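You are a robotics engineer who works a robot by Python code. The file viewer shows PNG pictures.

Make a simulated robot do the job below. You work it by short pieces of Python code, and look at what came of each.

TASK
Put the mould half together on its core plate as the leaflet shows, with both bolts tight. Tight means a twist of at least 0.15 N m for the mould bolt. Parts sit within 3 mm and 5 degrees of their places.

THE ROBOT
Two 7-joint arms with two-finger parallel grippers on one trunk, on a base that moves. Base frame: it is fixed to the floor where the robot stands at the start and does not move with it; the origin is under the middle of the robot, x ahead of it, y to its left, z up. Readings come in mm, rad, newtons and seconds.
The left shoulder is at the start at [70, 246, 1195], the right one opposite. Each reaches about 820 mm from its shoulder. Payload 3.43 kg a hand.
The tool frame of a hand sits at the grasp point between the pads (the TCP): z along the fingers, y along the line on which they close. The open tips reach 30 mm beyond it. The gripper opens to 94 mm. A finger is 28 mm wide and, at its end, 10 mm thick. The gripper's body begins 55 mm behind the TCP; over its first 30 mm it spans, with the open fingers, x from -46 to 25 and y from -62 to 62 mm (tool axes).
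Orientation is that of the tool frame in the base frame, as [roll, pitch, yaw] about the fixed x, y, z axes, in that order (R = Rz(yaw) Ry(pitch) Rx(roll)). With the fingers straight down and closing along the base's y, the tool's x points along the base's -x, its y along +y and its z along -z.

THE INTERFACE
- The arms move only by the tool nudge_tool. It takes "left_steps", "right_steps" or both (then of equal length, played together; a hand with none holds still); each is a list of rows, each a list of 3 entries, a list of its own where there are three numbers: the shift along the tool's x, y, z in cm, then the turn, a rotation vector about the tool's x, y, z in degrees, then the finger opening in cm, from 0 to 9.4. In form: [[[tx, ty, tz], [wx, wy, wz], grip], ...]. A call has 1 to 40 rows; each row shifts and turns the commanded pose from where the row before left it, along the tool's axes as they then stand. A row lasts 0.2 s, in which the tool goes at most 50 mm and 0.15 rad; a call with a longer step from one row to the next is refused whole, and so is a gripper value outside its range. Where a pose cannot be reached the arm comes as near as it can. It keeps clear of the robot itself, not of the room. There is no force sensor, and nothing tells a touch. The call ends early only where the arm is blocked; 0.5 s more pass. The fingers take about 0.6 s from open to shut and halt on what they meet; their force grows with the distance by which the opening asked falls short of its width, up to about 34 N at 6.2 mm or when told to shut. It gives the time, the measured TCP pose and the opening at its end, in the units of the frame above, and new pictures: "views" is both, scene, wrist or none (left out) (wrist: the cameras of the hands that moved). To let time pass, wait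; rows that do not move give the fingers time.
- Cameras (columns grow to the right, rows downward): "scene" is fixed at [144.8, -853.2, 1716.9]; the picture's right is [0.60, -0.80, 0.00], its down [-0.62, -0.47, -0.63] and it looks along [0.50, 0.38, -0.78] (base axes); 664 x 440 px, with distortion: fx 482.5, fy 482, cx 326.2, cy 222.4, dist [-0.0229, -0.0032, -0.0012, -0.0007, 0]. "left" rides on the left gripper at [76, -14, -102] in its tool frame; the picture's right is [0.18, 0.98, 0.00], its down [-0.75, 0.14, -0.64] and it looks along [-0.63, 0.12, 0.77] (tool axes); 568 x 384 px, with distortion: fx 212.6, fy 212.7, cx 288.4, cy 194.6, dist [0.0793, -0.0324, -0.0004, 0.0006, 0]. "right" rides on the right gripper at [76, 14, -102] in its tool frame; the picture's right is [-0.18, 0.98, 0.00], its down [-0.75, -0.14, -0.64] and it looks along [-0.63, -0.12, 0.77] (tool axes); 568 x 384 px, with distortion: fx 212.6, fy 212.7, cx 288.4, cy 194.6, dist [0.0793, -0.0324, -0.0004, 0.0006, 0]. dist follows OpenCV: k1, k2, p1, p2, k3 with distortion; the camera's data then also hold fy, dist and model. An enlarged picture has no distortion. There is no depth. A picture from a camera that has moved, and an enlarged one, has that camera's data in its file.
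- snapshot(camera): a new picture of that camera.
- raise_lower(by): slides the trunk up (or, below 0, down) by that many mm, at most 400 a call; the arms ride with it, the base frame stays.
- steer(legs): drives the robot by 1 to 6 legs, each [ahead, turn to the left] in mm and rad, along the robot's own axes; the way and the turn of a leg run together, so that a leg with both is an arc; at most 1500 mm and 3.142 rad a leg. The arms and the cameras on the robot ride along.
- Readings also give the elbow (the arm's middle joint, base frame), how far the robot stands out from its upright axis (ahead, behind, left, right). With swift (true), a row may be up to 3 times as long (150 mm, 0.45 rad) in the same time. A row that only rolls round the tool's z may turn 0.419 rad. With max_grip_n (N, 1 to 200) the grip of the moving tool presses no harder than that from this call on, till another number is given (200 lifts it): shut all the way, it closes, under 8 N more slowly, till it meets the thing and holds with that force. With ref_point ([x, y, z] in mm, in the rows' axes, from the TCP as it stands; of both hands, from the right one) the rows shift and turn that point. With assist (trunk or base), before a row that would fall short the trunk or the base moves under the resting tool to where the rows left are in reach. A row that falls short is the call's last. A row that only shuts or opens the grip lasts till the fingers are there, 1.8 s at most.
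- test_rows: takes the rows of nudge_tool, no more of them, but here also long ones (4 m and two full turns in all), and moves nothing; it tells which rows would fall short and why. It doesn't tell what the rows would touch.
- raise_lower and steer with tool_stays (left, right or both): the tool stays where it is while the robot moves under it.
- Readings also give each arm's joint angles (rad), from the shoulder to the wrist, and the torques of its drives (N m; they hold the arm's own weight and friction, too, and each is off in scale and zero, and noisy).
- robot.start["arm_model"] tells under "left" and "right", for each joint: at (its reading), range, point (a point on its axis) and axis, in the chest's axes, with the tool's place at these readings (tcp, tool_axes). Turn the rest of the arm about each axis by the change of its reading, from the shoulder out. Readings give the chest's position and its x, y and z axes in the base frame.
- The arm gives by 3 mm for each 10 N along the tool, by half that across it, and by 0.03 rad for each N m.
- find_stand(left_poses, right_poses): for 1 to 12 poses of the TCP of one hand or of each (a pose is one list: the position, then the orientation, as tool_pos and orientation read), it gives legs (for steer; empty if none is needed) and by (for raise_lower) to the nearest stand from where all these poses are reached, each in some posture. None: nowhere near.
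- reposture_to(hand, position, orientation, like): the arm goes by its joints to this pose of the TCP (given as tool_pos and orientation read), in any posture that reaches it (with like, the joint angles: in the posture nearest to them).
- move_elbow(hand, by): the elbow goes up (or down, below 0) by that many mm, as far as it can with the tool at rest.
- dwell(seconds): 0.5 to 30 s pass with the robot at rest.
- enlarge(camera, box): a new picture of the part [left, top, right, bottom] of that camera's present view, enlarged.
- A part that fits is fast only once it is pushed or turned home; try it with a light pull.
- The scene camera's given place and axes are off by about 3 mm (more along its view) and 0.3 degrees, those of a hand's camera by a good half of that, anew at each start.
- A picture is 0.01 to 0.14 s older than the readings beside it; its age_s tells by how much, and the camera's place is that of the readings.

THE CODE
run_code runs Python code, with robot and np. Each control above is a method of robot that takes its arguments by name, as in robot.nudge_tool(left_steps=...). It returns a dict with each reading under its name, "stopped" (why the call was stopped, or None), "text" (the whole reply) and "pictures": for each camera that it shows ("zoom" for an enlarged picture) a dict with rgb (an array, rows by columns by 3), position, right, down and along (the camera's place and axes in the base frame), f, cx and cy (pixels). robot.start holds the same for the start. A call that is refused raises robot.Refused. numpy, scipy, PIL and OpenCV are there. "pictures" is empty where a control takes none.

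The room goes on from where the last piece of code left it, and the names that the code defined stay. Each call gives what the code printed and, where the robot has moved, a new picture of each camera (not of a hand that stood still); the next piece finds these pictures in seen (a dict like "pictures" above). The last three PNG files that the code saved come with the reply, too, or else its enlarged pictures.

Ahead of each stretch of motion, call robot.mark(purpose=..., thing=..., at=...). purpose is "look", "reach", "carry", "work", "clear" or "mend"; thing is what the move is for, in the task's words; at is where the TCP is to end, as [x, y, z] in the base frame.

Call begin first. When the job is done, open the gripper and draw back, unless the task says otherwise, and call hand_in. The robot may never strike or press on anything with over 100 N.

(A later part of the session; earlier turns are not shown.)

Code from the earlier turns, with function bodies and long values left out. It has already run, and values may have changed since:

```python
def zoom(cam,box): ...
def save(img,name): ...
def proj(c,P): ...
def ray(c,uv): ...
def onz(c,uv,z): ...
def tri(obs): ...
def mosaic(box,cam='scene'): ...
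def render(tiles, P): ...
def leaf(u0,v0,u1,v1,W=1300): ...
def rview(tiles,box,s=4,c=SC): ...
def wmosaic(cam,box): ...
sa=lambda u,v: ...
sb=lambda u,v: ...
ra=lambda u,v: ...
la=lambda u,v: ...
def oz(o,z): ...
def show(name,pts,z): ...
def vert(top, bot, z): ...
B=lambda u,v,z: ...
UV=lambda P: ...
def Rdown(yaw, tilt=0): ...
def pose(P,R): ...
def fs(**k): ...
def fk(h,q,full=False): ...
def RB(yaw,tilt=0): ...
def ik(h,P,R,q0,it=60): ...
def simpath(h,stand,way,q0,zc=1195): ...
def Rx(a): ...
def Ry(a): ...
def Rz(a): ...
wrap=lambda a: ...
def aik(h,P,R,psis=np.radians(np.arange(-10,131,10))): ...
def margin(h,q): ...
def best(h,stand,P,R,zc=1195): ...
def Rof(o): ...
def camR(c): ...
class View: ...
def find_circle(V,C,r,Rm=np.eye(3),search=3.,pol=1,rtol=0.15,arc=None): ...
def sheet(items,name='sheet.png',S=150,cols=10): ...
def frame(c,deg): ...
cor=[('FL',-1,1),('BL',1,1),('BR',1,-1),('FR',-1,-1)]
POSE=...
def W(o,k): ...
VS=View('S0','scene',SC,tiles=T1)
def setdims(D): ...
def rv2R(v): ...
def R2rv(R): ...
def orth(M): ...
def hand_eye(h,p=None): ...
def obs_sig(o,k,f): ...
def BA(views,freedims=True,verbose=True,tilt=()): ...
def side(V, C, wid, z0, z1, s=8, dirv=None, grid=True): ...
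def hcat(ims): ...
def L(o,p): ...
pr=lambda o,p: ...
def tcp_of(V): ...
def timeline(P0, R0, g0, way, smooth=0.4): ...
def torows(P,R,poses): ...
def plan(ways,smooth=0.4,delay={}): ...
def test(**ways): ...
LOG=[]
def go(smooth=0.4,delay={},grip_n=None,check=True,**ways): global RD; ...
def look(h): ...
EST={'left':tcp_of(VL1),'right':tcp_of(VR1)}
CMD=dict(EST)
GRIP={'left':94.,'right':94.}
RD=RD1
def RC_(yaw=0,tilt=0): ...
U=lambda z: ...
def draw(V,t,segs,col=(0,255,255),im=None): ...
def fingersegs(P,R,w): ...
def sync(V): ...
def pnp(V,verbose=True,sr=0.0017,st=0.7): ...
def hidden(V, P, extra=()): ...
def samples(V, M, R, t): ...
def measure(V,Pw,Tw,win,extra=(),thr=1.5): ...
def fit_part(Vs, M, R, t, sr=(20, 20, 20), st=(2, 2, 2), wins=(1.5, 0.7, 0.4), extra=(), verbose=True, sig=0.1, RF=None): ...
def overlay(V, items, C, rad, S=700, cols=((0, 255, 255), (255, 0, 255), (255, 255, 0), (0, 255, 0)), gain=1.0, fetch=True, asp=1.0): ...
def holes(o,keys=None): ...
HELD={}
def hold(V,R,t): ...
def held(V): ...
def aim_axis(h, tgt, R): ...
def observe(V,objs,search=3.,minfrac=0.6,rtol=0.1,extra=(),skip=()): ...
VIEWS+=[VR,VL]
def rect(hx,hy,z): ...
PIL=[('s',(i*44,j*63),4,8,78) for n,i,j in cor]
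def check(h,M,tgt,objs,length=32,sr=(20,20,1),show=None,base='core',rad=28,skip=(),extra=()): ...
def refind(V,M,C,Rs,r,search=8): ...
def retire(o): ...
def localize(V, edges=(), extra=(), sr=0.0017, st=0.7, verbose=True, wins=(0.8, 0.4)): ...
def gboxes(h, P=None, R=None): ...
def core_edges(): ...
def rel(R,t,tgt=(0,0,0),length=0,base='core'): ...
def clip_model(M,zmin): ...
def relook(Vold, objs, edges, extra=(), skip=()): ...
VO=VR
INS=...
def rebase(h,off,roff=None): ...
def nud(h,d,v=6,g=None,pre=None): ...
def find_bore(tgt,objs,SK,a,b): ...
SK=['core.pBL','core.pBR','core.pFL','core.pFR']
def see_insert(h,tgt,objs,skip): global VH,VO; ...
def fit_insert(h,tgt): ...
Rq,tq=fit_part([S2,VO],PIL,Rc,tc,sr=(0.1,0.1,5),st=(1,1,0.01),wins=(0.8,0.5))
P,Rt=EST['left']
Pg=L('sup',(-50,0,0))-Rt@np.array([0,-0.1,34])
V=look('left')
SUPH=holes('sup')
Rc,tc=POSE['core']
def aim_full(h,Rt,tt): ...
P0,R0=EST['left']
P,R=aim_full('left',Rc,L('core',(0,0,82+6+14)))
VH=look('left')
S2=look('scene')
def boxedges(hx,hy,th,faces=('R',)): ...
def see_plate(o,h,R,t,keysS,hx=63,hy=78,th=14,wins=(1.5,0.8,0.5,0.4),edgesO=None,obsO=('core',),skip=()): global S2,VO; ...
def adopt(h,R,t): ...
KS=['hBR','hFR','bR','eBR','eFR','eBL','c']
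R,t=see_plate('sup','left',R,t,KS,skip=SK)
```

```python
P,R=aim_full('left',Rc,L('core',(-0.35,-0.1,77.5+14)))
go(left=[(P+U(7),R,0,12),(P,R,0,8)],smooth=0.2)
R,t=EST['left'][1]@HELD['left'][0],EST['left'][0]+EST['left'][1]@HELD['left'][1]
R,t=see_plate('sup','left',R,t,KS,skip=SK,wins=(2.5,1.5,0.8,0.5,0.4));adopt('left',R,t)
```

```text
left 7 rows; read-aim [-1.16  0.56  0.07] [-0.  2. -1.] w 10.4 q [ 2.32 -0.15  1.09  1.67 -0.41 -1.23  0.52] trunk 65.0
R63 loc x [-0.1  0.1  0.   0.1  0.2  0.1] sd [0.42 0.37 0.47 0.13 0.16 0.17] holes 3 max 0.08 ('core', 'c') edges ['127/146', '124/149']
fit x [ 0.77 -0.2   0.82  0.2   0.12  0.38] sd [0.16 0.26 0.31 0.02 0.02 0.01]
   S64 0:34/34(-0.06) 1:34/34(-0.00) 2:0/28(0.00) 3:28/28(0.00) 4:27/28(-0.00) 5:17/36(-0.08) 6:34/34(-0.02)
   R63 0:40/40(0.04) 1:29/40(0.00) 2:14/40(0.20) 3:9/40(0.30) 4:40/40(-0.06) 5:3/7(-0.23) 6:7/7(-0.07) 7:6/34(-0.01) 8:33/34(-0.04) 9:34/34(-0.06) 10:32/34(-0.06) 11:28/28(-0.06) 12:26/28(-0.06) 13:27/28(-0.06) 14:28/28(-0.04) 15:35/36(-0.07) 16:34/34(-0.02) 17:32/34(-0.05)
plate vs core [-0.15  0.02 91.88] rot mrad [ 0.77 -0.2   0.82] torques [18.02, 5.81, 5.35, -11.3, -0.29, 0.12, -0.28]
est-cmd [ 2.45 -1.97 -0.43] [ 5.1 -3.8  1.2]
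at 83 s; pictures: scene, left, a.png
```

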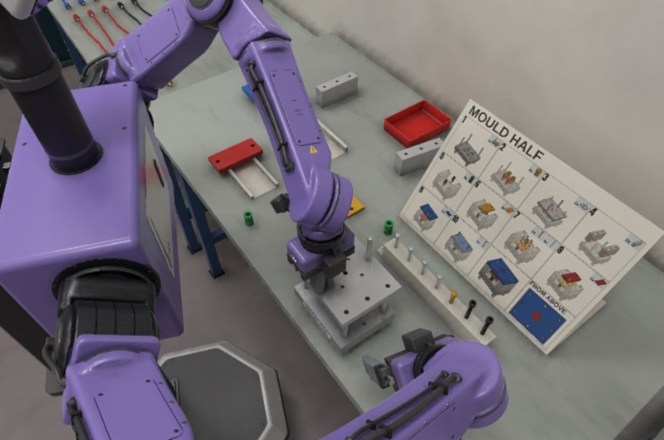

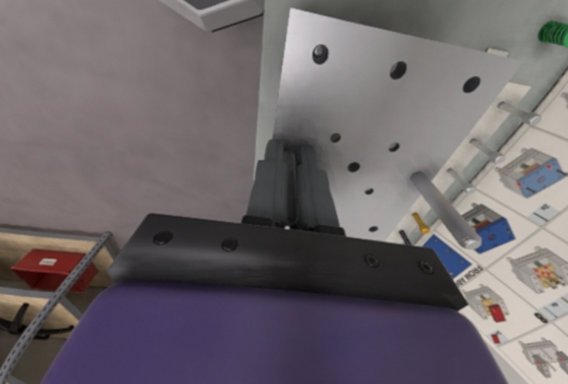

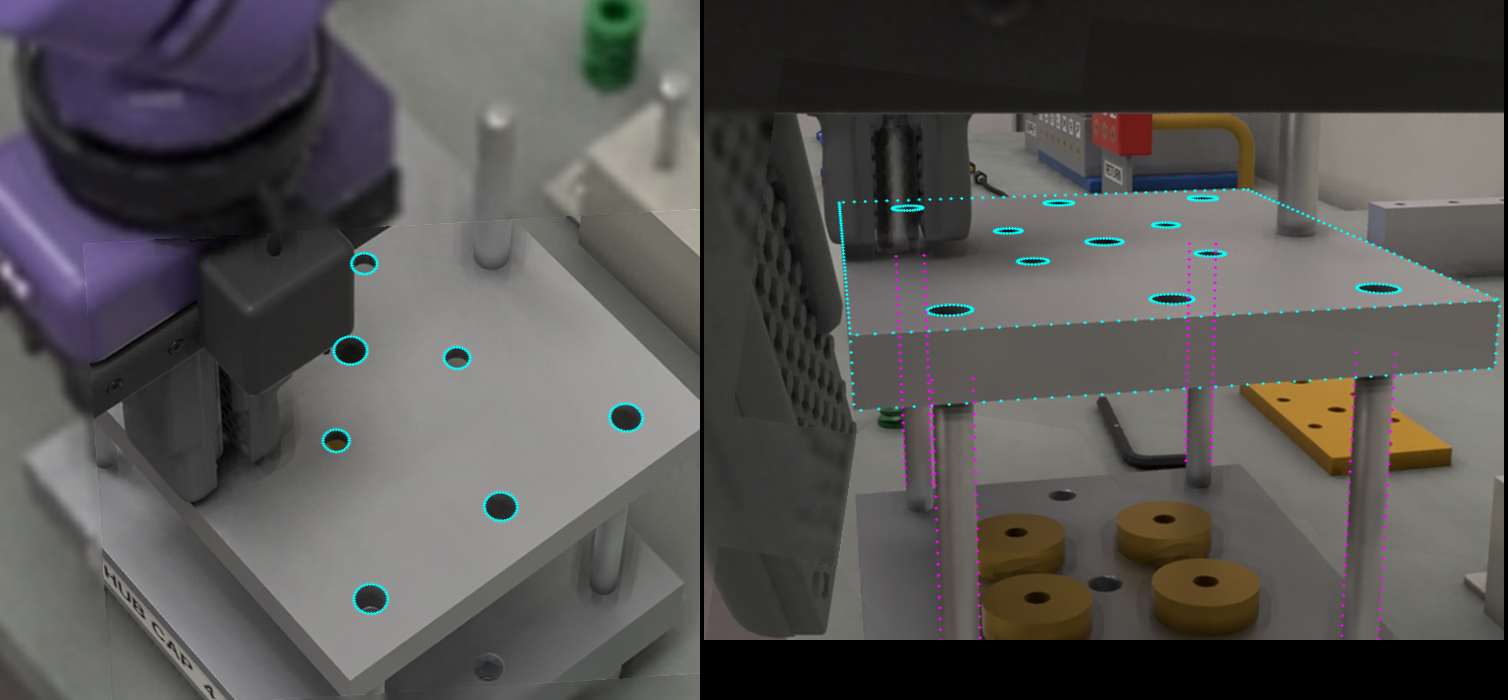

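```python
def predicted(h): return EST[h][1]@HELD[h][0],EST[h][0]+EST[h][1]@HELD[h][1]
P,R=aim_full('left',Rc,L('core',(0,0,6+14)))
go(left=[(P+U(6),R,0,40),(P,R,0,12)],smooth=0.4)
R,t=predicted('left')
R,t=see_plate('sup','left',R,t,KS,skip=SK+['core.c','core.bL','core.bR'],wins=(2.5,1.5,0.8,0.5,0.4));adopt('left',R,t)
```

```text
left 13 rows; read-aim [ 0.27  0.78 -0.33] [-3.  9. -2.] w 10.4 q [ 2.23 -0.24  0.98  1.67 -0.54 -1.04  0.49] trunk 65.0
R65 loc x [ 0.1  0.3 -0.  -0.2 -0.1 -0. ] sd [0.46 0.36 0.47 0.13 0.17 0.19] holes 0 max 0.00  edges ['140/174', '46/46']
fit x [-4.62  2.34 -0.63  0.57  0.62 -0.18] sd [0.18 0.31 0.28 0.02 0.03 0.02]
   S66 0:18/34(0.02) 1:23/34(0.09) 2:0/28(0.00) 3:28/28(-0.03) 4:28/28(-0.03) 5:0/36(0.00) 6:34/34(0.00)
   R65 0:40/40(0.03) 1:28/40(0.00) 2:20/40(0.01) 3:5/40(0.28) 4:40/40(-0.04) 5:5/7(-0.16) 6:5/7(-0.05) 7:10/34(0.11) 8:24/34(-0.02) 9:23/34(0.02) 10:21/34(0.01) 11:28/28(-0.09) 12:27/28(-0.10) 13:28/28(-0.07) 14:27/28(-0.06) 15:36/36(-0.09) 16:33/34(-0.08) 17:34/34(-0.04)
plate vs core [ 0.57  0.62 19.82] rot mrad [-4.62  2.34 -0.63] torques [18.3, 5.29, 5.13, -9.9, -0.09, -0.24, -0.04]
est-cmd [ 3.59 -1.05 -0.49] [ 1.4 -0.1  0.6]
at 86 s; pictures: scene, left, a.png
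```

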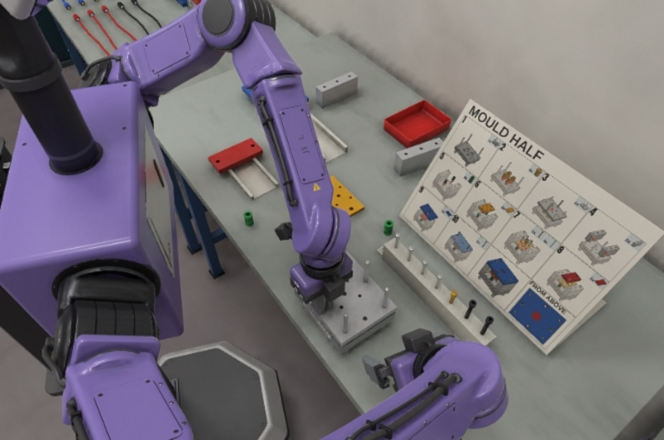

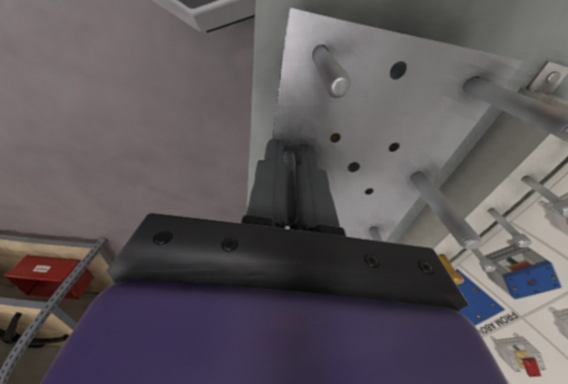

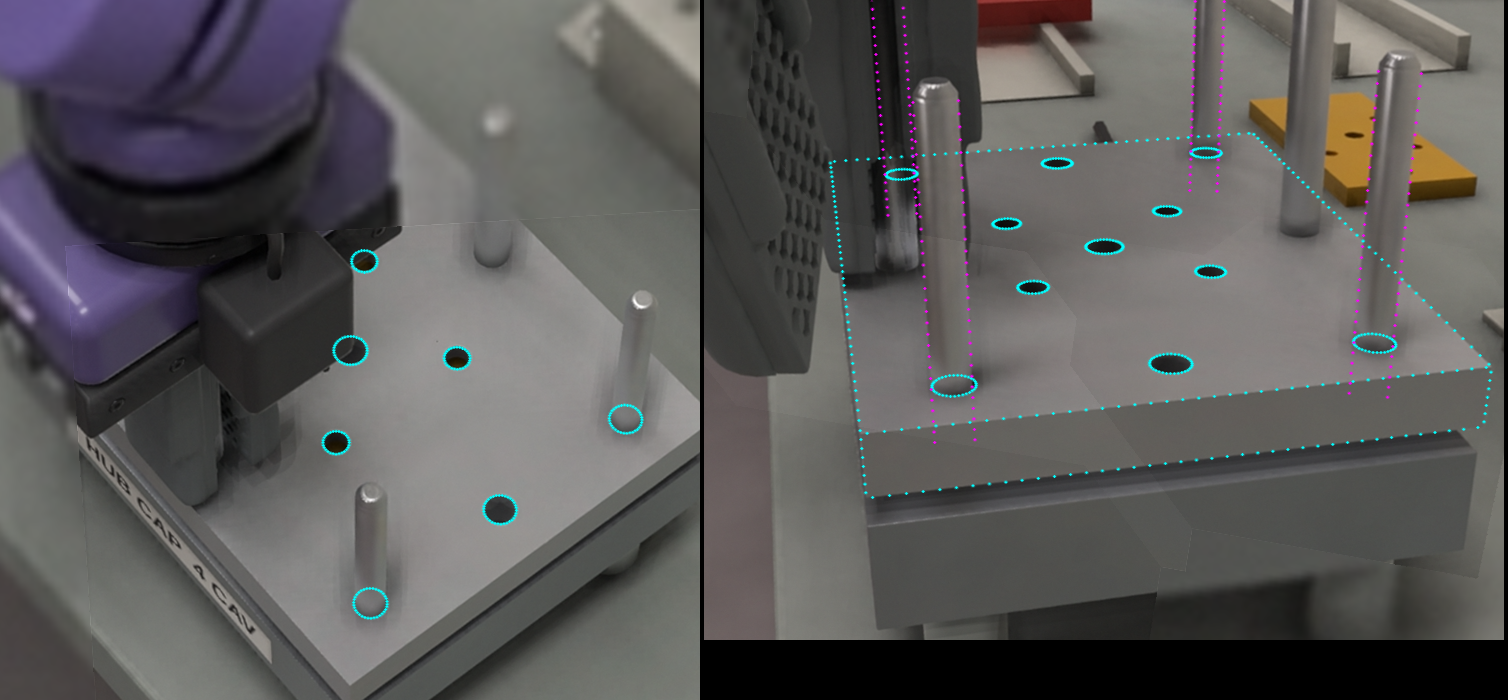

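```python
nud('left',[-0.3,-0.3,-6.6],10,0)
R,t=predicted('left')
R,t=see_plate('sup','left',R,t,['bR','eBR','eFR','eBL'],skip=SK+['core.c','core.bL','core.bR'],wins=(1.5,0.8,0.5,0.4));adopt('left',R,t)
```

```text
left 5 rows; read-aim [-0.32  0.81  1.44] [ 1.  0. -0.] w 10.4 q [ 2.22 -0.25  0.96  1.67 -0.55 -1.03  0.49] trunk 65.0
R67 loc x [ 0.1  0.   0.  -0.2  0.  -0. ] sd [0.46 0.35 0.47 0.13 0.16 0.19] holes 0 max 0.00  edges ['168/193', '53/66']
fit x [ 4.47 -2.73  0.66  0.26  0.07  0.67] sd [0.19 0.35 0.32 0.02 0.03 0.02]
   S68 0:0/28(0.00) 1:23/28(-0.04) 2:28/28(-0.01) 3:34/34(0.01)
   R67 0:40/40(0.02) 1:27/40(-0.02) 2:20/40(-0.02) 3:15/40(0.15) 4:38/40(0.05) 5:4/7(-0.13) 6:6/7(-0.05) 7:2/34(-0.28) 8:26/34(-0.01) 9:21/34(-0.00) 10:20/34(-0.01) 11:27/28(-0.13) 12:28/28(-0.10) 13:28/28(-0.07) 14:28/28(-0.08) 15:36/36(-0.08) 16:34/34(-0.07) 17:34/34(-0.04)
plate vs core [ 0.53  0.39 13.89] rot mrad [-0.16 -0.4   0.04] torques [18.01, 4.65, 4.34, -8.82, -0.29, 0.33, -0.13]
est-cmd [ 3.72 -1.2   0.04] [ 4.8 -4.1  1.3]
at 87 s; pictures: scene, left, a.png
```

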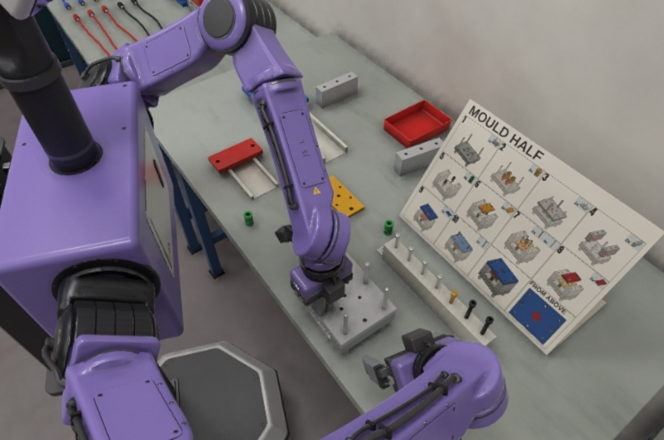

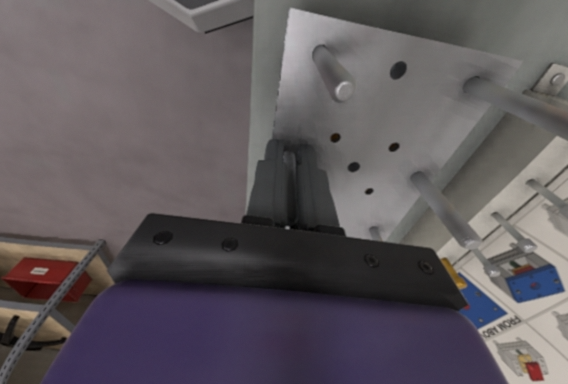

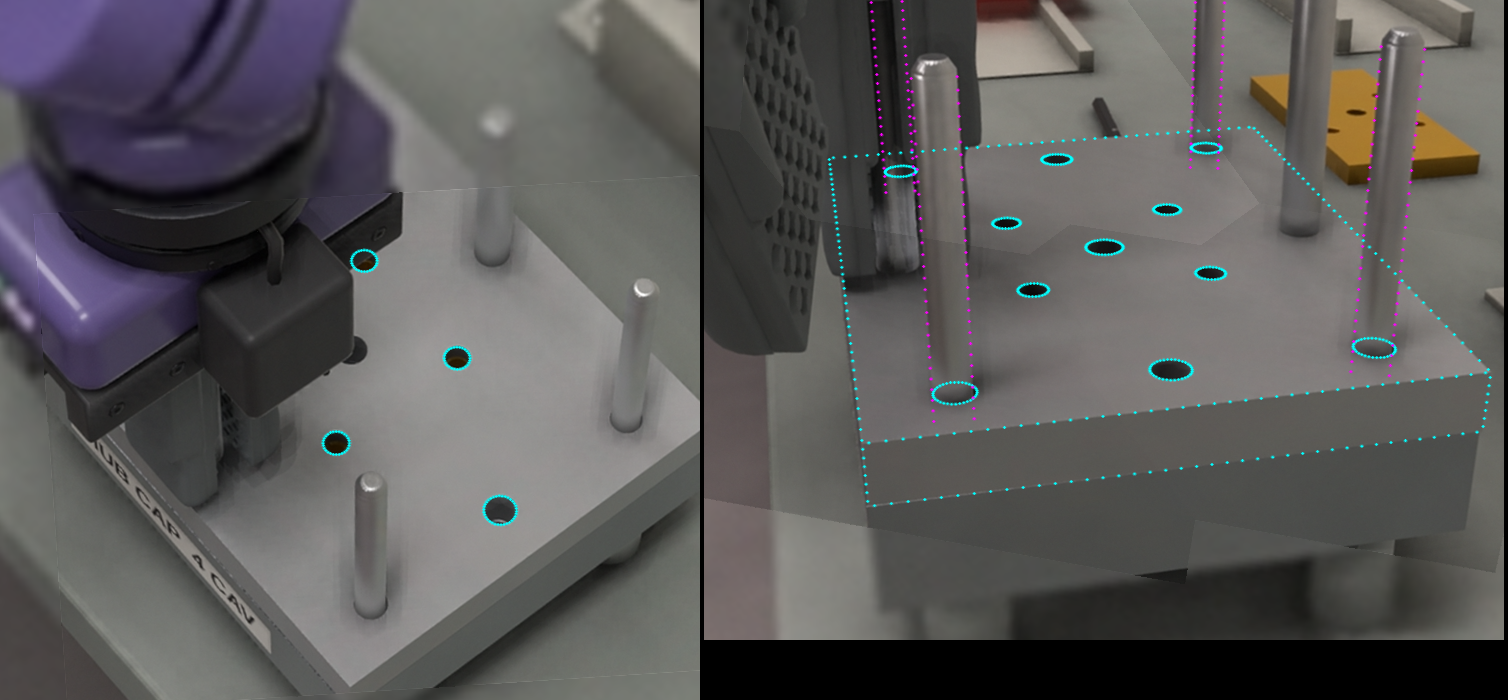

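```python
POSE['sup']=(R,t)
def boxvis(V,R,t,hx,hy,th):
    o=R.T@(V.t-t); E=rect(hx,hy,0); vs=set()
    for ax,hh in((0,hx),(1,hy)):
        for s in(-1,1):
            if s*o[ax]>hh+3:
                a=[s*hx,-hy] if ax==0 else [-hx,s*hy]; b=[s*hx,hy] if ax==0 else [hx,s*hy]
                E.append(('l',(*a,-th),(*b,-th))); vs|={tuple(a),tuple(b)}
    return E+[('l',(*p,-th),(*p,0)) for p in sorted(vs)]
ims=[]
for o in('spA','spB'):
    Ro,to=POSE[o]; ims.append(overlay(VS,[(boxvis(VS,Ro,to,63,14.5,56),Ro,to)],to-U(25),85,750,asp=0.8))
save(hcat(ims),'a.png')
for V,o in((VS,'spA'),(VS,'spB')):
    Ro,to=POSE[o]; fit_part(V,boxvis(V,Ro,to,63,14.5,56),Ro,to,sr=(.01,.01,.01),st=(.01,.01,.01),wins=(1,))
rebase('left',(3.0,-1.5,-0.6),(3,-1,1))
P0,R0=EST['left']
Rg=POSE['spA'][0]@Rdown(0,15); Pg=L('spA',(-7,0,2))
wl=[(P0+U(15),R0,32,70),(P0+U(90),R0,40,200),(B(880,-60,1050),RC_(-40,8),50,240),(Pg+U(70),Rg,50,220),(Pg+U(15),None,50,120),(Pg,None,50,60)]
Pp=L('core',(-7,63,146));Rp=Rc@Rdown(0,15)
w2=[(Pg+U(130),Rg,0,200),(Pp+U(20),Rp,0,200),(Pp-U(75),Rp,0,100)]
Rg2=POSE['spB'][0]@Rdown(0,15); Pg2=L('spB',(-7,0,2));Pp2=L('core',(-7,-63,146))
w3=[(Pp,Rp,0,200),(Pg2+U(90),Rg2,50,220),(Pg2,Rg2,50,220),(Pg2+U(130),Rg2,0,200),(Pp2+U(20),Rp,0,200),(Pp2-U(75),Rp,0,100)]
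fast=lambda w:[(x[0],x[1],x[2],700) for x in w]
def test_long(h,w):
    P,R=EST[h];poses=[]
    for x in w:
        R=R if x[1] is None else x[1]; poses.append((x[0],R,GRIP[h]))
    print(robot.test_rows(**{h+'_steps':torows(*EST[h],poses)})['text'])
test_long('left',wl+w2+w3)
```

```text
fit x [-0. -0. -0.  0. -0. -0.] sd [0.01 0.01 0.01 0.01 0.01 0.01]
   S0 0:0/40(0.40) 1:14/14(-0.02) 2:0/40(0.35) 3:14/14(0.05) 4:1/14(-0.31) 5:3/40(0.82) 6:0/28(0.28) 7:2/28(-0.26) 8:4/28(0.24)
fit x [-0. -0.  0. -0. -0. -0.] sd [0.01 0.01 0.01 0.01 0.01 0.01]
   S0 0:0/40(0.44) 1:9/14(0.03) 2:0/40(0.45) 3:14/14(0.06) 4:0/14(-0.36) 5:1/40(0.80) 6:0/28(0.40) 7:4/28(-0.25) 8:5/28(0.24)
every row is in reach
at 87 s; pictures: scene, a.png
```

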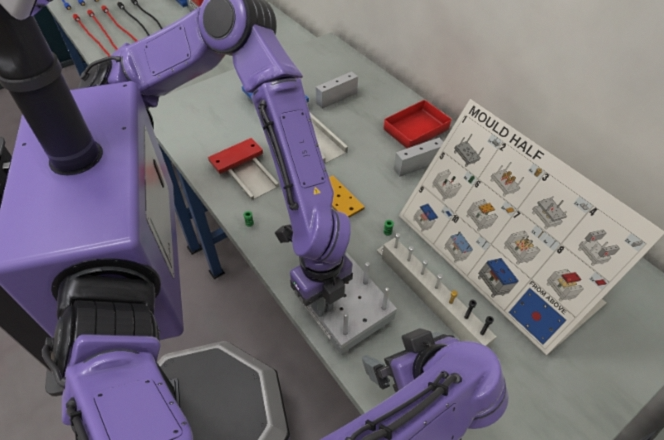

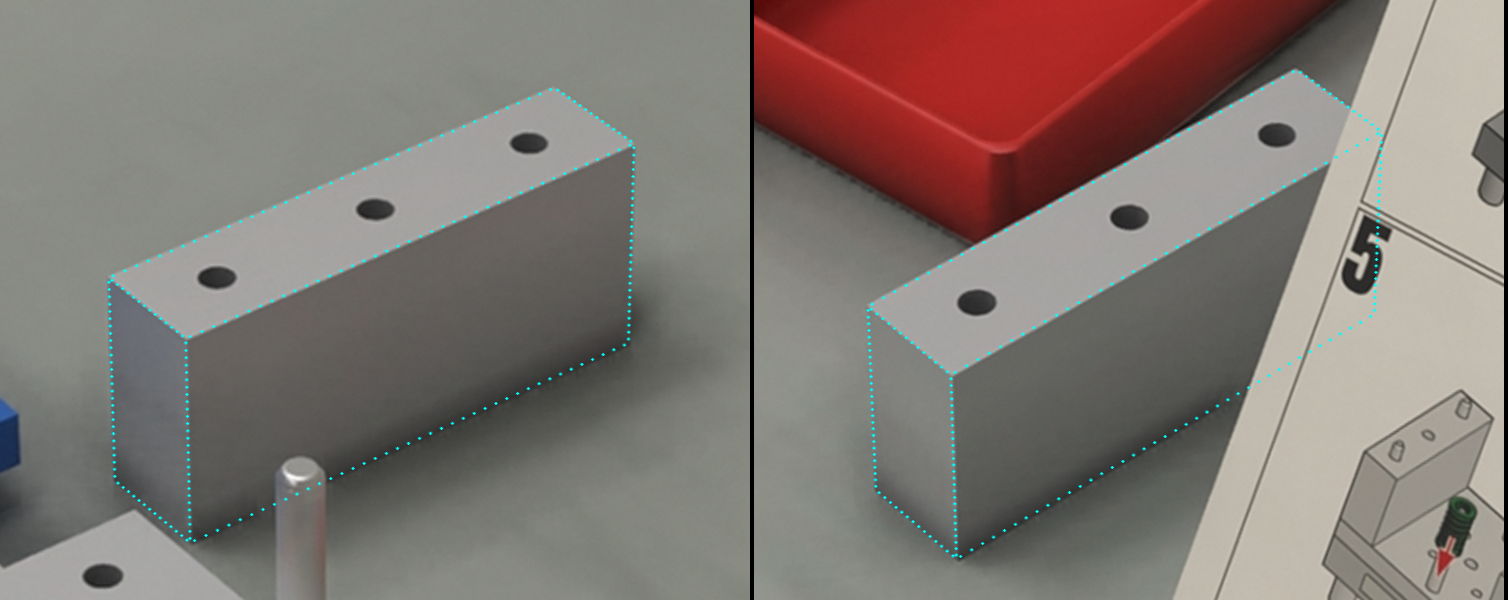

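```python
robot.mark(purpose='clear',thing='support plate',at=list(map(float,P0+U(90))))
go(left=[(P0,R0,26,20,0.3)],smooth=0.2)
robot.mark(purpose='reach',thing='spacer',at=list(map(float,Pg)))
go(left=wl)
V=look('left');it=observe(V,['spA','blue','spB'],3);localize(V);sync(V)
P,Rt=EST['left'];print('part in tool',Rt.T@(POSE['spA'][1]-P),'rot',R2rv(Rt.T@Rg)*1000)
sheet(it,'b.png');print(RD['left_joint torques'])
```

```text
left 3 rows; read-aim [-0.23  0.37 -0.96] [-0.  2. -1.] w 25.8 q [ 2.21 -0.25  0.96  1.66 -0.55 -1.03  0.49] trunk 65.0
left 25 rows; read-aim [-1.08  0.05 -1.46] [-2.  0. -2.] w 48.9 q [ 2.1   0.92  0.27  1.14 -0.64 -0.87  0.41] trunk 65.0
L69 loc x [-0.7  0.2 -0.2  0.2 -0.1  0.7] sd [1.57 1.47 1.59 0.26 0.18 0.34] holes 2 max 0.03 ('spA', 'M') edges []
L69 est-aim [-1.27 -0.55 -0.53] est-cmd [ 1.37 -1.32  0.69] [ 1.1 -0.2 -0.5]
part in tool [-7.39  0.92  3.49] rot [-2.37 -0.24 -0.96]
[18.41, -4.98, 3.97, -8.63, 0.05, 0.11, -0.13]
at 94 s; pictures: scene, left, b.png
```

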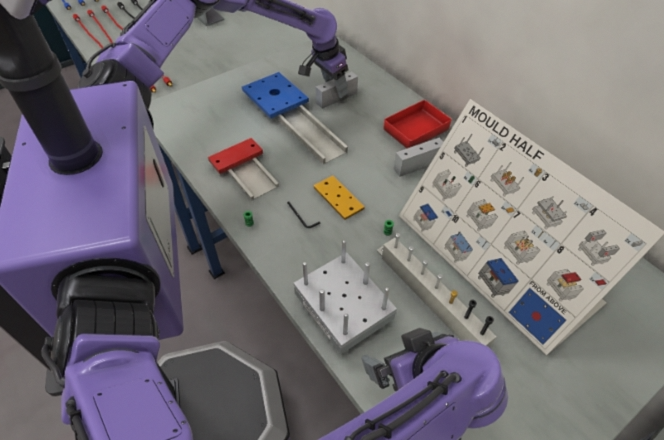

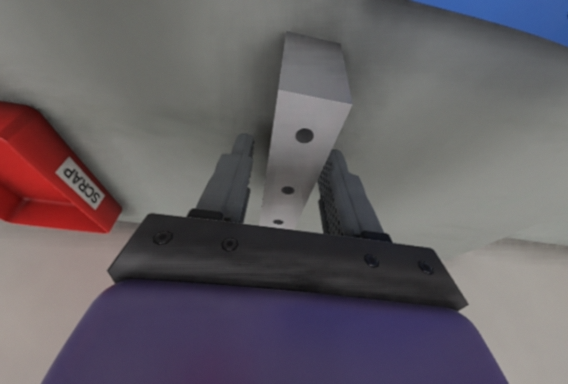

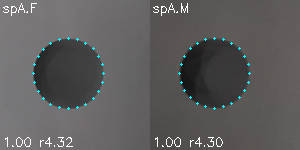

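```python
S2=look('scene')
PIL2=[('s',(i*44,j*63),3.92,18,78) for n,i,j in cor]+[('c',(i*44,j*63,82),2.3,'far') for n,i,j in cor]
GUI=[('s',(i*50,0),4.9,3,60) for i in(-1,1)]
Rs,ts=fit_part(S2,holes('sup',['eFL','eBL','eBR','eFR','c','bL','bR']),Rc,L('core',(0.4,0.3,14)),sr=(.01,.01,5),st=(1,1,.01),wins=(1,0.5))
Rq,tq=fit_part(S2,PIL2,Rc,tc,sr=(.01,.01,5),st=(1,1,.01),wins=(1,0.5))
print('support vs pillars',Rq.T@(ts-tq),R2rv(Rq.T@Rs)*1000)
POSE['core']=(Rq,tq);POSE['sup']=(Rs,ts);Rc,tc=POSE['core']
def core_edges(z0=18):
    Rc,tc=POSE['core']; return [([('s',(i*44,j*63),3.92,z0,78) for n,i,j in cor],Rc,tc,0.08),(GUI,*POSE['sup'],0.1)]
SKS=['sup.hFL','sup.hFR','sup.hBL','sup.hBR']
Vn=look('right');Vn.R,Vn.t=VO.R.copy(),VO.t.copy();Vn.Rp,Vn.tp=VO.R.copy(),VO.t.copy();observe(Vn,['sup','yel'],1.5,skip=SKS);localize(Vn,core_edges());VO=Vn
P,Rt=EST['left'];Pg=P+Rt@np.array([0,1.0,0])
go(left=[(Pg,Rt,34,20),(Pg,None,0,20,0.6)],smooth=0.2)
V=look('left');observe(V,['spA'],3);localize(V);sync(V)
SPH=[('c',(i*44,0,0),4.35,'all') for i in(-1,0,1)]
R,t=POSE['spA'];R,t=fit_part(V,SPH+boxvis(V,R,t,63,15,56.5),R,t,sr=(10,10,10),st=(2,2,2),wins=(1.5,0.8,0.5,0.4));hold(V,R,t);retire('spA')
save(overlay(V,[(SPH+boxvis(V,R,t,63,15,56.5),R,t)],t+R@np.array([-45,0,-10]),60,700,fetch=False),'b.png')
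```

```text
fit x [ 0.   -0.   -0.37  0.14  0.03  0.  ] sd [0.01 0.01 0.44 0.02 0.02 0.01]
   S70 0:28/28(-0.03) 1:28/28(-0.06) 2:28/28(-0.04) 3:28/28(-0.02) 4:36/36(-0.05) 5:34/34(0.00) 6:34/34(-0.04)
fit x [-0.   -0.    0.67  0.17  0.29  0.  ] sd [0.01 0.01 0.2  0.03 0.04 0.01]
   S70 0:53/60(-0.03) 1:56/60(0.05) 2:53/60(-0.01) 3:59/60(0.01) 4:4/12(-0.33) 5:12/12(-0.02) 6:12/12(0.06) 7:6/12(0.18)
support vs pillars [ 0.36  0.04 14.  ] [ 0.   -0.   -1.04]
R71 loc x [-0.2  1.1  0.3  0.7  0.5  0.1] sd [0.72 0.36 0.7  0.12 0.14 0.25] holes 8 max 0.15 ('yel', 'c') edges ['203/233', '81/119']
left 5 rows; read-aim [ 0.09 -0.25  0.47] [-1.  0. -1.] w 34.1 q [ 2.09  0.92  0.27  1.14 -0.63 -0.87  0.41] trunk 65.0
L72 loc x [ 0.2  0.7 -0.3  0.6  0.1 -0.3] sd [1.58 1.47 1.6  0.26 0.18 0.34] holes 2 max 0.04 ('spA', 'M') edges []
L72 est-aim [0.04 0.05 0.03] est-cmd [ 1.4  -1.27  0.71] [-0.6  1.4 -0.9]
fit x [ 7.25  0.29 -0.78 -0.13 -0.05  0.12] sd [0.81 0.58 0.47 0.03 0.02 0.04]
   L72 0:34/34(0.00) 1:34/34(-0.01) 2:0/34(0.00) 3:29/40(0.01) 4:0/15(0.00) 5:27/40(-0.01) 6:15/15(0.01) 7:14/15(-0.02) 8:27/28(-0.00) 9:28/28(0.02)
held left [-7.28 -0.18  3.36] axis in tool [-257.9  -11.4 -966.1]
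at 96 s; pictures: scene, left, b.png
```

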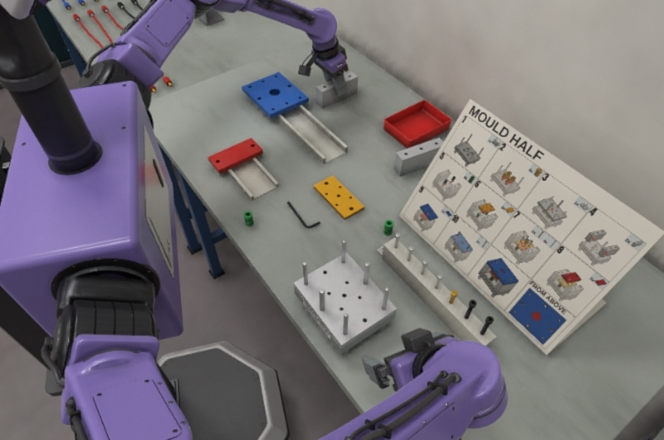

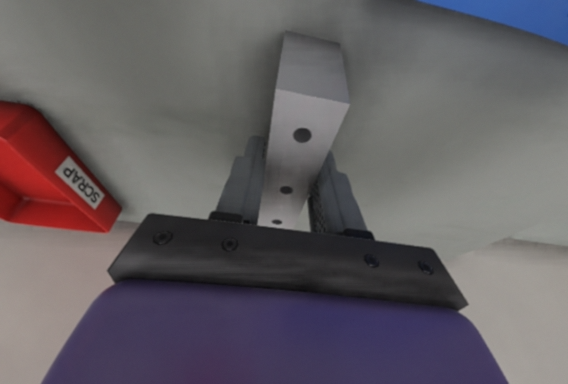

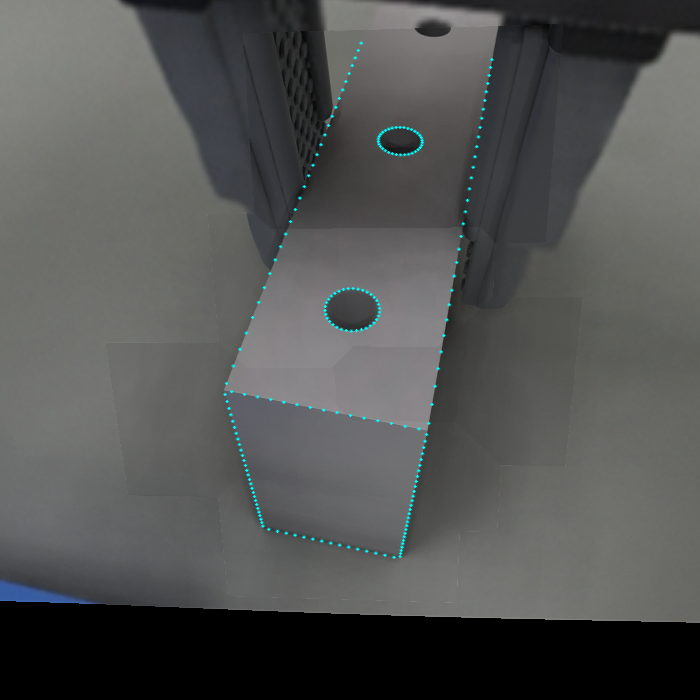

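```python
SPZ=56.5
def carry_spacer(vv):
    P0,R0=EST['left']
    P,R=aim_full('left',Rc,L('core',(0,vv,87+SPZ)))
    robot.mark(purpose='carry',thing='spacer',at=list(map(float,P-U(73))))
    d=(P-P0)*[1,1,0]
    go(left=[(P0+U(30),R0,0,90),(P0+U(110)+0.12*d,R0,0,170),(P0*[1,1,0]+0.5*d+U(P[2]+25),R,0,200),(P+U(25),R,0,200),(P,R,0,40)],smooth=0.6)
def see_spacer(vv,useS=True,wins=(1.5,0.8,0.5,0.4),objs=('sup',),stat=()):
    global VH,VO,S2
    R,t=predicted('left'); box=[(R,t,(-63,-15,-SPZ),(63,15,0))]+list(stat)
    VH=look('left');observe(VH,list(objs),3,skip=SKS,extra=box);localize(VH,core_edges(),box);sync(VH)
    R,t=held(VH);R,t=fit_part(VH,SPH+boxvis(VH,R,t,63,15,SPZ),R,t,sr=(10,10,10),st=(1,1,1),wins=wins,extra=stat);hold(VH,R,t)
    print('own view: ',Rc.T@(t-tc)-[0,vv,SPZ],R2rv(Rc.T@R)*1000)
    box=[(R,t,(-63,-15,-SPZ),(63,15,0))]+list(stat)
    VO=relook(VO,['sup'],core_edges(),gboxes('left')+box,SKS); S2=look('scene')
    Ms={VH.name:SPH+boxvis(VH,R,t,63,15,SPZ),VO.name:boxvis(VO,R,t,63,15,SPZ),S2.name:boxvis(S2,R,t,63,15,SPZ)}
    R,t=fit_part([VH,VO]+([S2] if useS else []),Ms,R,t,sr=(5,5,5),st=(1,1,1),wins=(0.8,0.5,0.4),extra=gboxes('left')+list(stat))
    for u in(-44,44): print('  bottom hole',u,Rc.T@(t+R@np.array([u,0,-SPZ])-tc)-[u,vv,0])
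    print('  rot',R2rv(Rc.T@R)*1000,'torques',RD['left_joint torques']);adopt('left',R,t)
    save(hcat([overlay(V,[(Ms[V.name],R,t),(core_edges()[0][0],Rc,tc)],t-U(50),85,600,fetch=False) for V in(VH,VO,S2)]),'a.png')
    return R,t
rebase('left',(3.0,-1.7,-0.6),(2,-1,0))
carry_spacer(63)
R,t=see_spacer(63)
```

```text
left 26 rows; read-aim [-0.23 -2.26  3.03] [ 0. -0.  2.] w 34.1 q [ 2.68 -0.13  0.93  1.94 -0.46 -1.02  2.02] trunk 65.0
L73 loc x [ 0.2 -0.3  0.8 -0.3  0.2  0.2] sd [1.09 0.83 0.82 0.19 0.24 0.28] holes 5 max 0.03 ('sup', 'eBL') edges ['67/80', '98/107']
L73 est-aim [-0.64 -1.34  3.08] est-cmd [ 2.22 -3.33  1.22] [2.5 0.2 2. ]
fit x [-3.51  6.67 -2.29 -0.76 -0.04 -1.1 ] sd [1.23 6.31 0.65 0.14 0.03 0.13]
   L73 0:1/34(0.08) 1:15/34(-0.03) 2:0/34(0.00) 3:30/40(-0.00) 4:0/15(0.00) 5:6/40(-0.02) 6:0/15(0.00) 7:0/15(0.00) 8:28/28(-0.00) 9:3/28(-0.18)
held left [-6.26 -0.21  4.23] axis in tool [-264.4   -7.9 -964.4]
own view:  [-0.94 -1.5  88.97] [-3.44  7.93 -0.29]
R74 loc x [ 0.  -0.   0.1 -0.2 -0.3 -0. ] sd [0.41 0.31 0.42 0.11 0.13 0.15] holes 7 max 0.10 ('sup', 'bR') edges ['196/234', '87/120']
fit x [ 0.05 -1.99  0.15 -0.42  0.02 -0.32] sd [1.1  1.05 0.6  0.05 0.03 0.05]
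   L73 0:3/34(0.03) 1:9/34(-0.24) 2:0/34(0.00) 3:30/40(0.01) 4:0/15(0.00) 5:6/40(0.09) 6:0/15(0.00) 7:0/15(0.00) 8:28/28(-0.00) 9:3/28(0.01)
   R74 0:0/40(0.00) 1:0/15(0.00) 2:0/40(0.00) 3:0/15(0.00) 4:14/40(-0.01) 5:2/28(0.05) 6:1/28(-0.50)
   S75 0:0/40(0.24) 1:0/15(0.00) 2:0/40(0.37) 3:1/15(-0.02) 4:0/15(0.52) 5:1/40(-0.33) 6:2/28(-0.01) 7:2/28(-0.10) 8:3/28(-0.19)
  bottom hole -44 [-1.71 -1.67 88.92]
  bottom hole 44 [-1.71 -1.69 88.39]
  rot [-3.39  5.95 -0.13] torques [13.91, 6.03, 2.04, -10.7, 0.01, -0.25, -0.24]
est-cmd [ 1.81 -3.18  0.89] [ 1.9 -1.7  2.2]
at 102 s; pictures: scene, left, a.png
```

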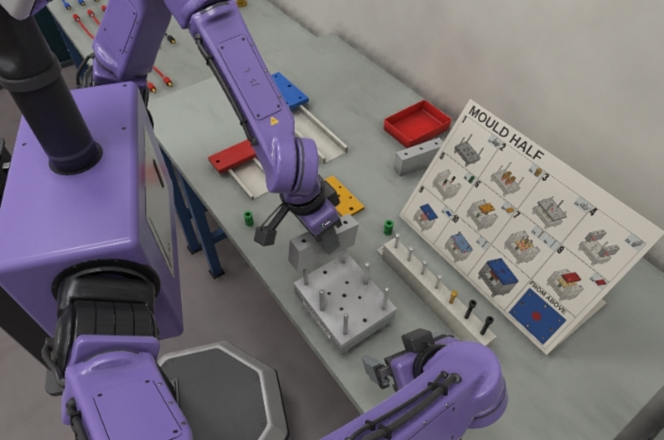

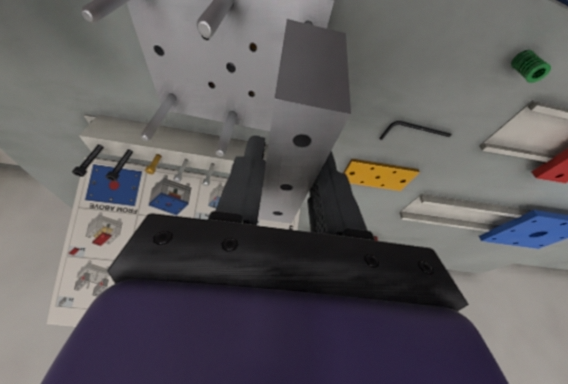

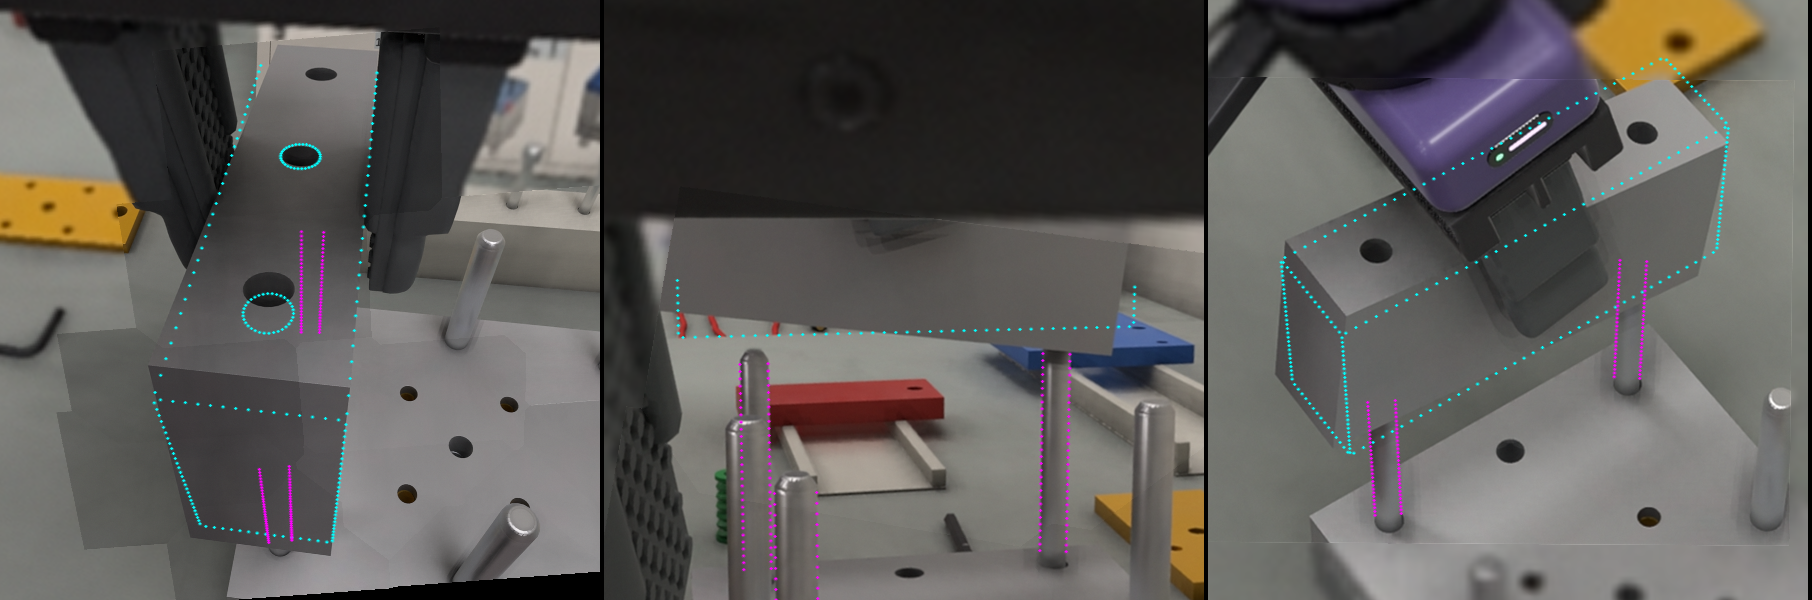

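```python
Rq=R@Ry(np.radians(7)); piv=np.array([-2,0,-2.]); tq=t+R@piv-Rq@piv
Ms={VH.name:SPH+boxvis(VH,Rq,tq,63,15,SPZ),VO.name:boxvis(VO,Rq,tq,63,15,SPZ),S2.name:boxvis(S2,Rq,tq,63,15,SPZ)}
R1,t1=fit_part([VH],Ms,Rq,tq,sr=(10,50,10),st=(3,3,3),wins=(4,3,2,1,0.6,0.4))
hold(VH,R1,t1)
R2,t2=fit_part([VH,VO,S2],Ms,R1,t1,sr=(5,5,5),st=(1,1,1),wins=(1,0.6,0.4),extra=gboxes('left'))
for u in(-44,44): print('  bottom hole',u,Rc.T@(t2+R2@np.array([u,0,-SPZ])-tc)-[u,63,0])
print(R2rv(Rc.T@R2)*1000)
save(hcat([overlay(V,[(Ms[V.name],R2,t2)],t2-U(40),85,600,fetch=False) for V in(VH,VO,S2)]),'a.png')
P,Rt=tcp_of(VH)
save(hcat([overlay(VH,[],P+Rt@np.array([10,s*17,0]),26,700,gain=2.2) for s in(1,-1)]),'b.png')
print([ (r_['clock'],r_['left_width']) for r_ in LOG[-5:]])
```

```text
fit x [ 2.58 -0.85  0.18  1.19 -0.01 -0.53] sd [0.75 0.39 0.35 0.03 0.02 0.03]
   L73 0:34/34(0.01) 1:34/34(-0.02) 2:34/34(-0.03) 3:35/40(0.01) 4:0/15(0.00) 5:36/40(0.01) 6:15/15(0.02) 7:13/15(0.02) 8:28/28(0.00) 9:28/28(-0.01)
held left [-6.82 -0.2   5.67] axis in tool [-377.3  -10.6 -926. ]
fit x [ 1.81  0.77  0.65 -0.1   0.    0.09] sd [0.54 0.33 0.25 0.02 0.02 0.02]
   L73 0:34/34(0.00) 1:34/34(-0.02) 2:23/34(-0.02) 3:34/40(-0.00) 4:0/15(0.00) 5:34/40(-0.04) 6:15/15(0.03) 7:14/15(0.11) 8:28/28(0.01) 9:28/28(0.07)
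   R74 0:0/40(0.00) 1:0/15(0.00) 2:0/40(0.00) 3:0/15(0.00) 4:38/40(0.01) 5:4/28(0.01) 6:9/28(-0.03)
   S75 0:4/40(-0.20) 1:0/15(0.00) 2:8/40(0.17) 3:15/15(-0.05) 4:15/15(0.05) 5:36/40(-0.04) 6:28/28(-0.05) 7:28/28(-0.00) 8:28/28(-0.02)
  bottom hole -44 [-6.97 -1.46 93.9 ]
  bottom hole 44 [-7.69 -1.43 82.66]
[  1.06 128.04   0.21]
[(87.4, 10.4), (88.5, 25.8), (94.5, 48.9), (96.0, 34.1), (101.6, 34.1)]
at 102 s; pictures: a.png, b.png
```

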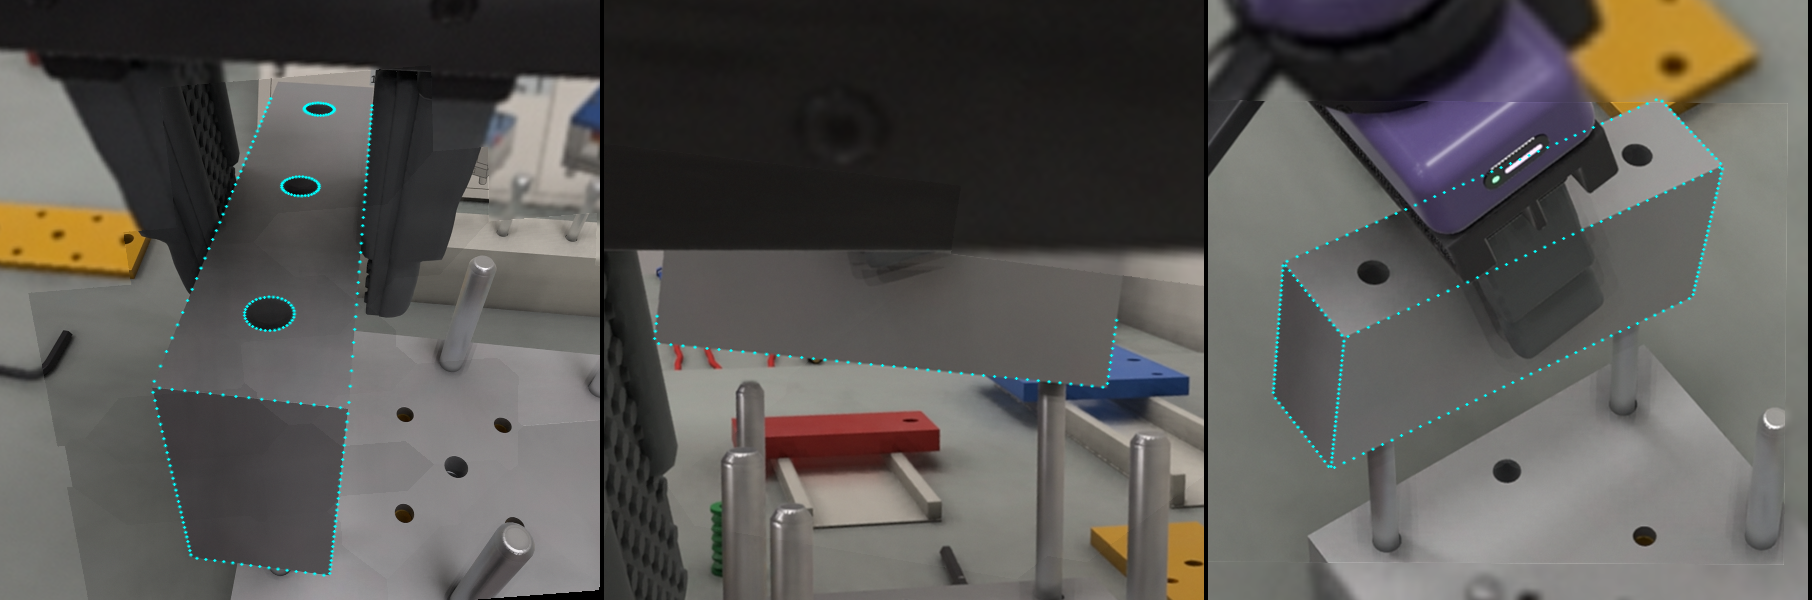

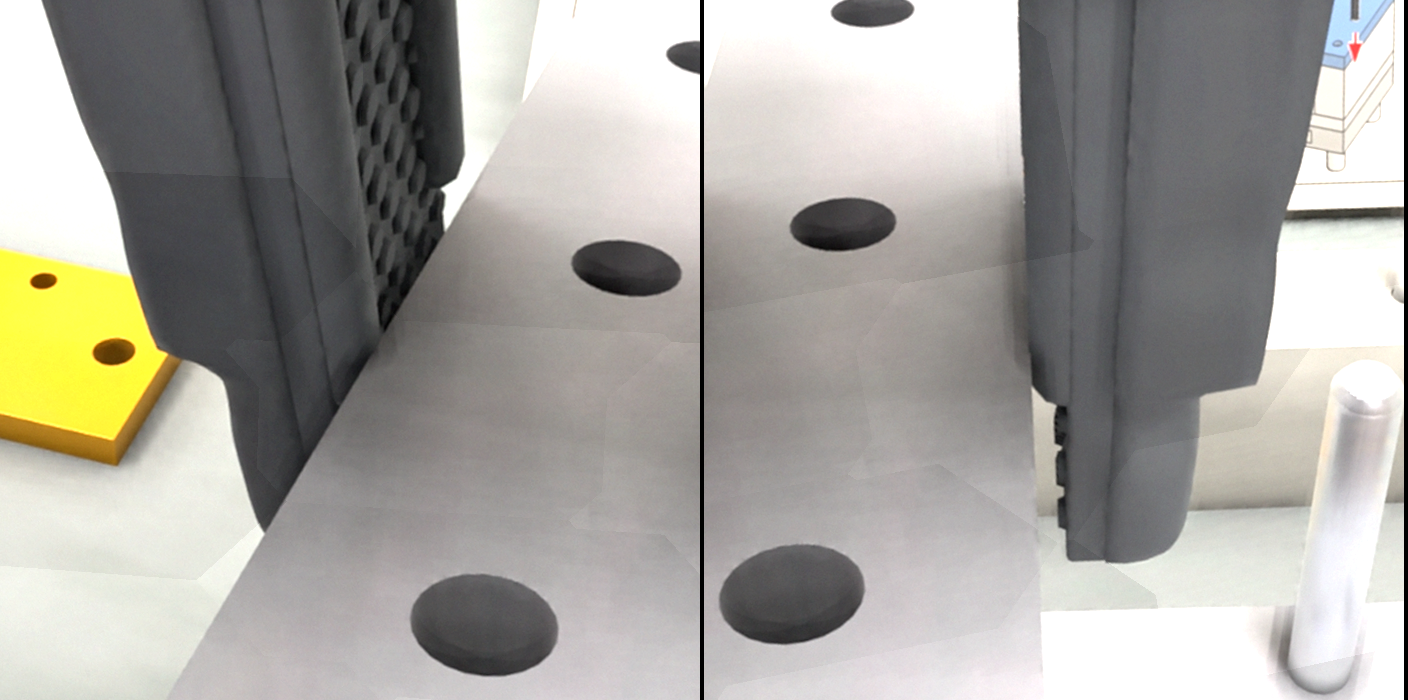

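```python
hold(VH,R1,t1);adopt('left',R2,t2)
PIV=np.array([11.3,-0.2,0.9])
def pivoted(Rh,th,ang):
    Q=Ry(ang); return Q@Rh,PIV+Q@(th-PIV)
Rl,tl=pivoted(*HELD['left'],-0.128)
P,Rt=EST['left'];print('levelled',R2rv(Rc.T@Rt@Rl)*1000,Rc.T@(P+Rt@tl-tc)-[0,63,SPZ],tl)
HLEV=(Rl,tl)
def see_spacer2(vv,stat=(),angs=None):
    global VH,VO,S2
    R,t=predicted('left'); box=[(R,t,(-63,-15,-SPZ),(63,15,0))]+list(stat)
    VH=look('left');observe(VH,['sup'],3,skip=SKS,extra=box);localize(VH,core_edges(),box);sync(VH)
    P,Rt=tcp_of(VH);b=None
    for a in (np.arange(-0.06,0.2,0.02) if angs is None else angs):
        Rh,th=pivoted(*HLEV,a); R,t=Rt@Rh,P+Rt@th; f=find_circle(VH,t+R@np.array([-44,0,0]),4.35,R,search=1.2,rtol=0.05)
        sc=f['frac']-0.1*np.linalg.norm(f['C']-t-R@np.array([-44,0,0]))
        if b is None or sc>b[0]: b=(sc,R,t)
    R,t=b[1:]
    R,t=fit_part(VH,SPH+boxvis(VH,R,t,63,15,SPZ),R,t,sr=(20,30,30),st=(2,2,2),wins=(2.5,1.5,0.8,0.5,0.4),extra=stat);hold(VH,R,t)
    box=[(R,t,(-63,-15,-SPZ),(63,15,0))]+list(stat)
    VO=relook(VO,['sup'],core_edges(),gboxes('left')+box,SKS); S2=look('scene')
    Ms={VH.name:SPH+boxvis(VH,R,t,63,15,SPZ),VO.name:boxvis(VO,R,t,63,15,SPZ),S2.name:boxvis(S2,R,t,63,15,SPZ)}
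    R,t=fit_part([VH,VO],Ms,R,t,sr=(5,5,5),st=(1,1,1),wins=(0.8,0.5,0.4),extra=gboxes('left')+list(stat),verbose=False)
    for u in(-44,44): print('  bottom hole',u,Rc.T@(t+R@np.array([u,0,-SPZ])-tc)-[u,vv,0])
    print('  rot',R2rv(Rc.T@R)*1000,'torques',RD['left_joint torques']);adopt('left',R,t)
    save(hcat([overlay(V,[(Ms[V.name],R,t),(core_edges()[0][0],Rc,tc)],t-U(50),85,600,fetch=False) for V in(VH,VO,S2)]),'a.png')
    return R,t
```

```text
held left [-6.82 -0.2   5.67] axis in tool [-377.3  -10.6 -926. ]
est-cmd [ 2.14 -3.31  1.33] [4.5 0.3 2.4]
levelled [1.13 0.05 1.5 ] [-0.27 -1.48 90.21] [-7.28 -0.2   3.32]
at 102 s; pictures: none, as the robot has not moved
```

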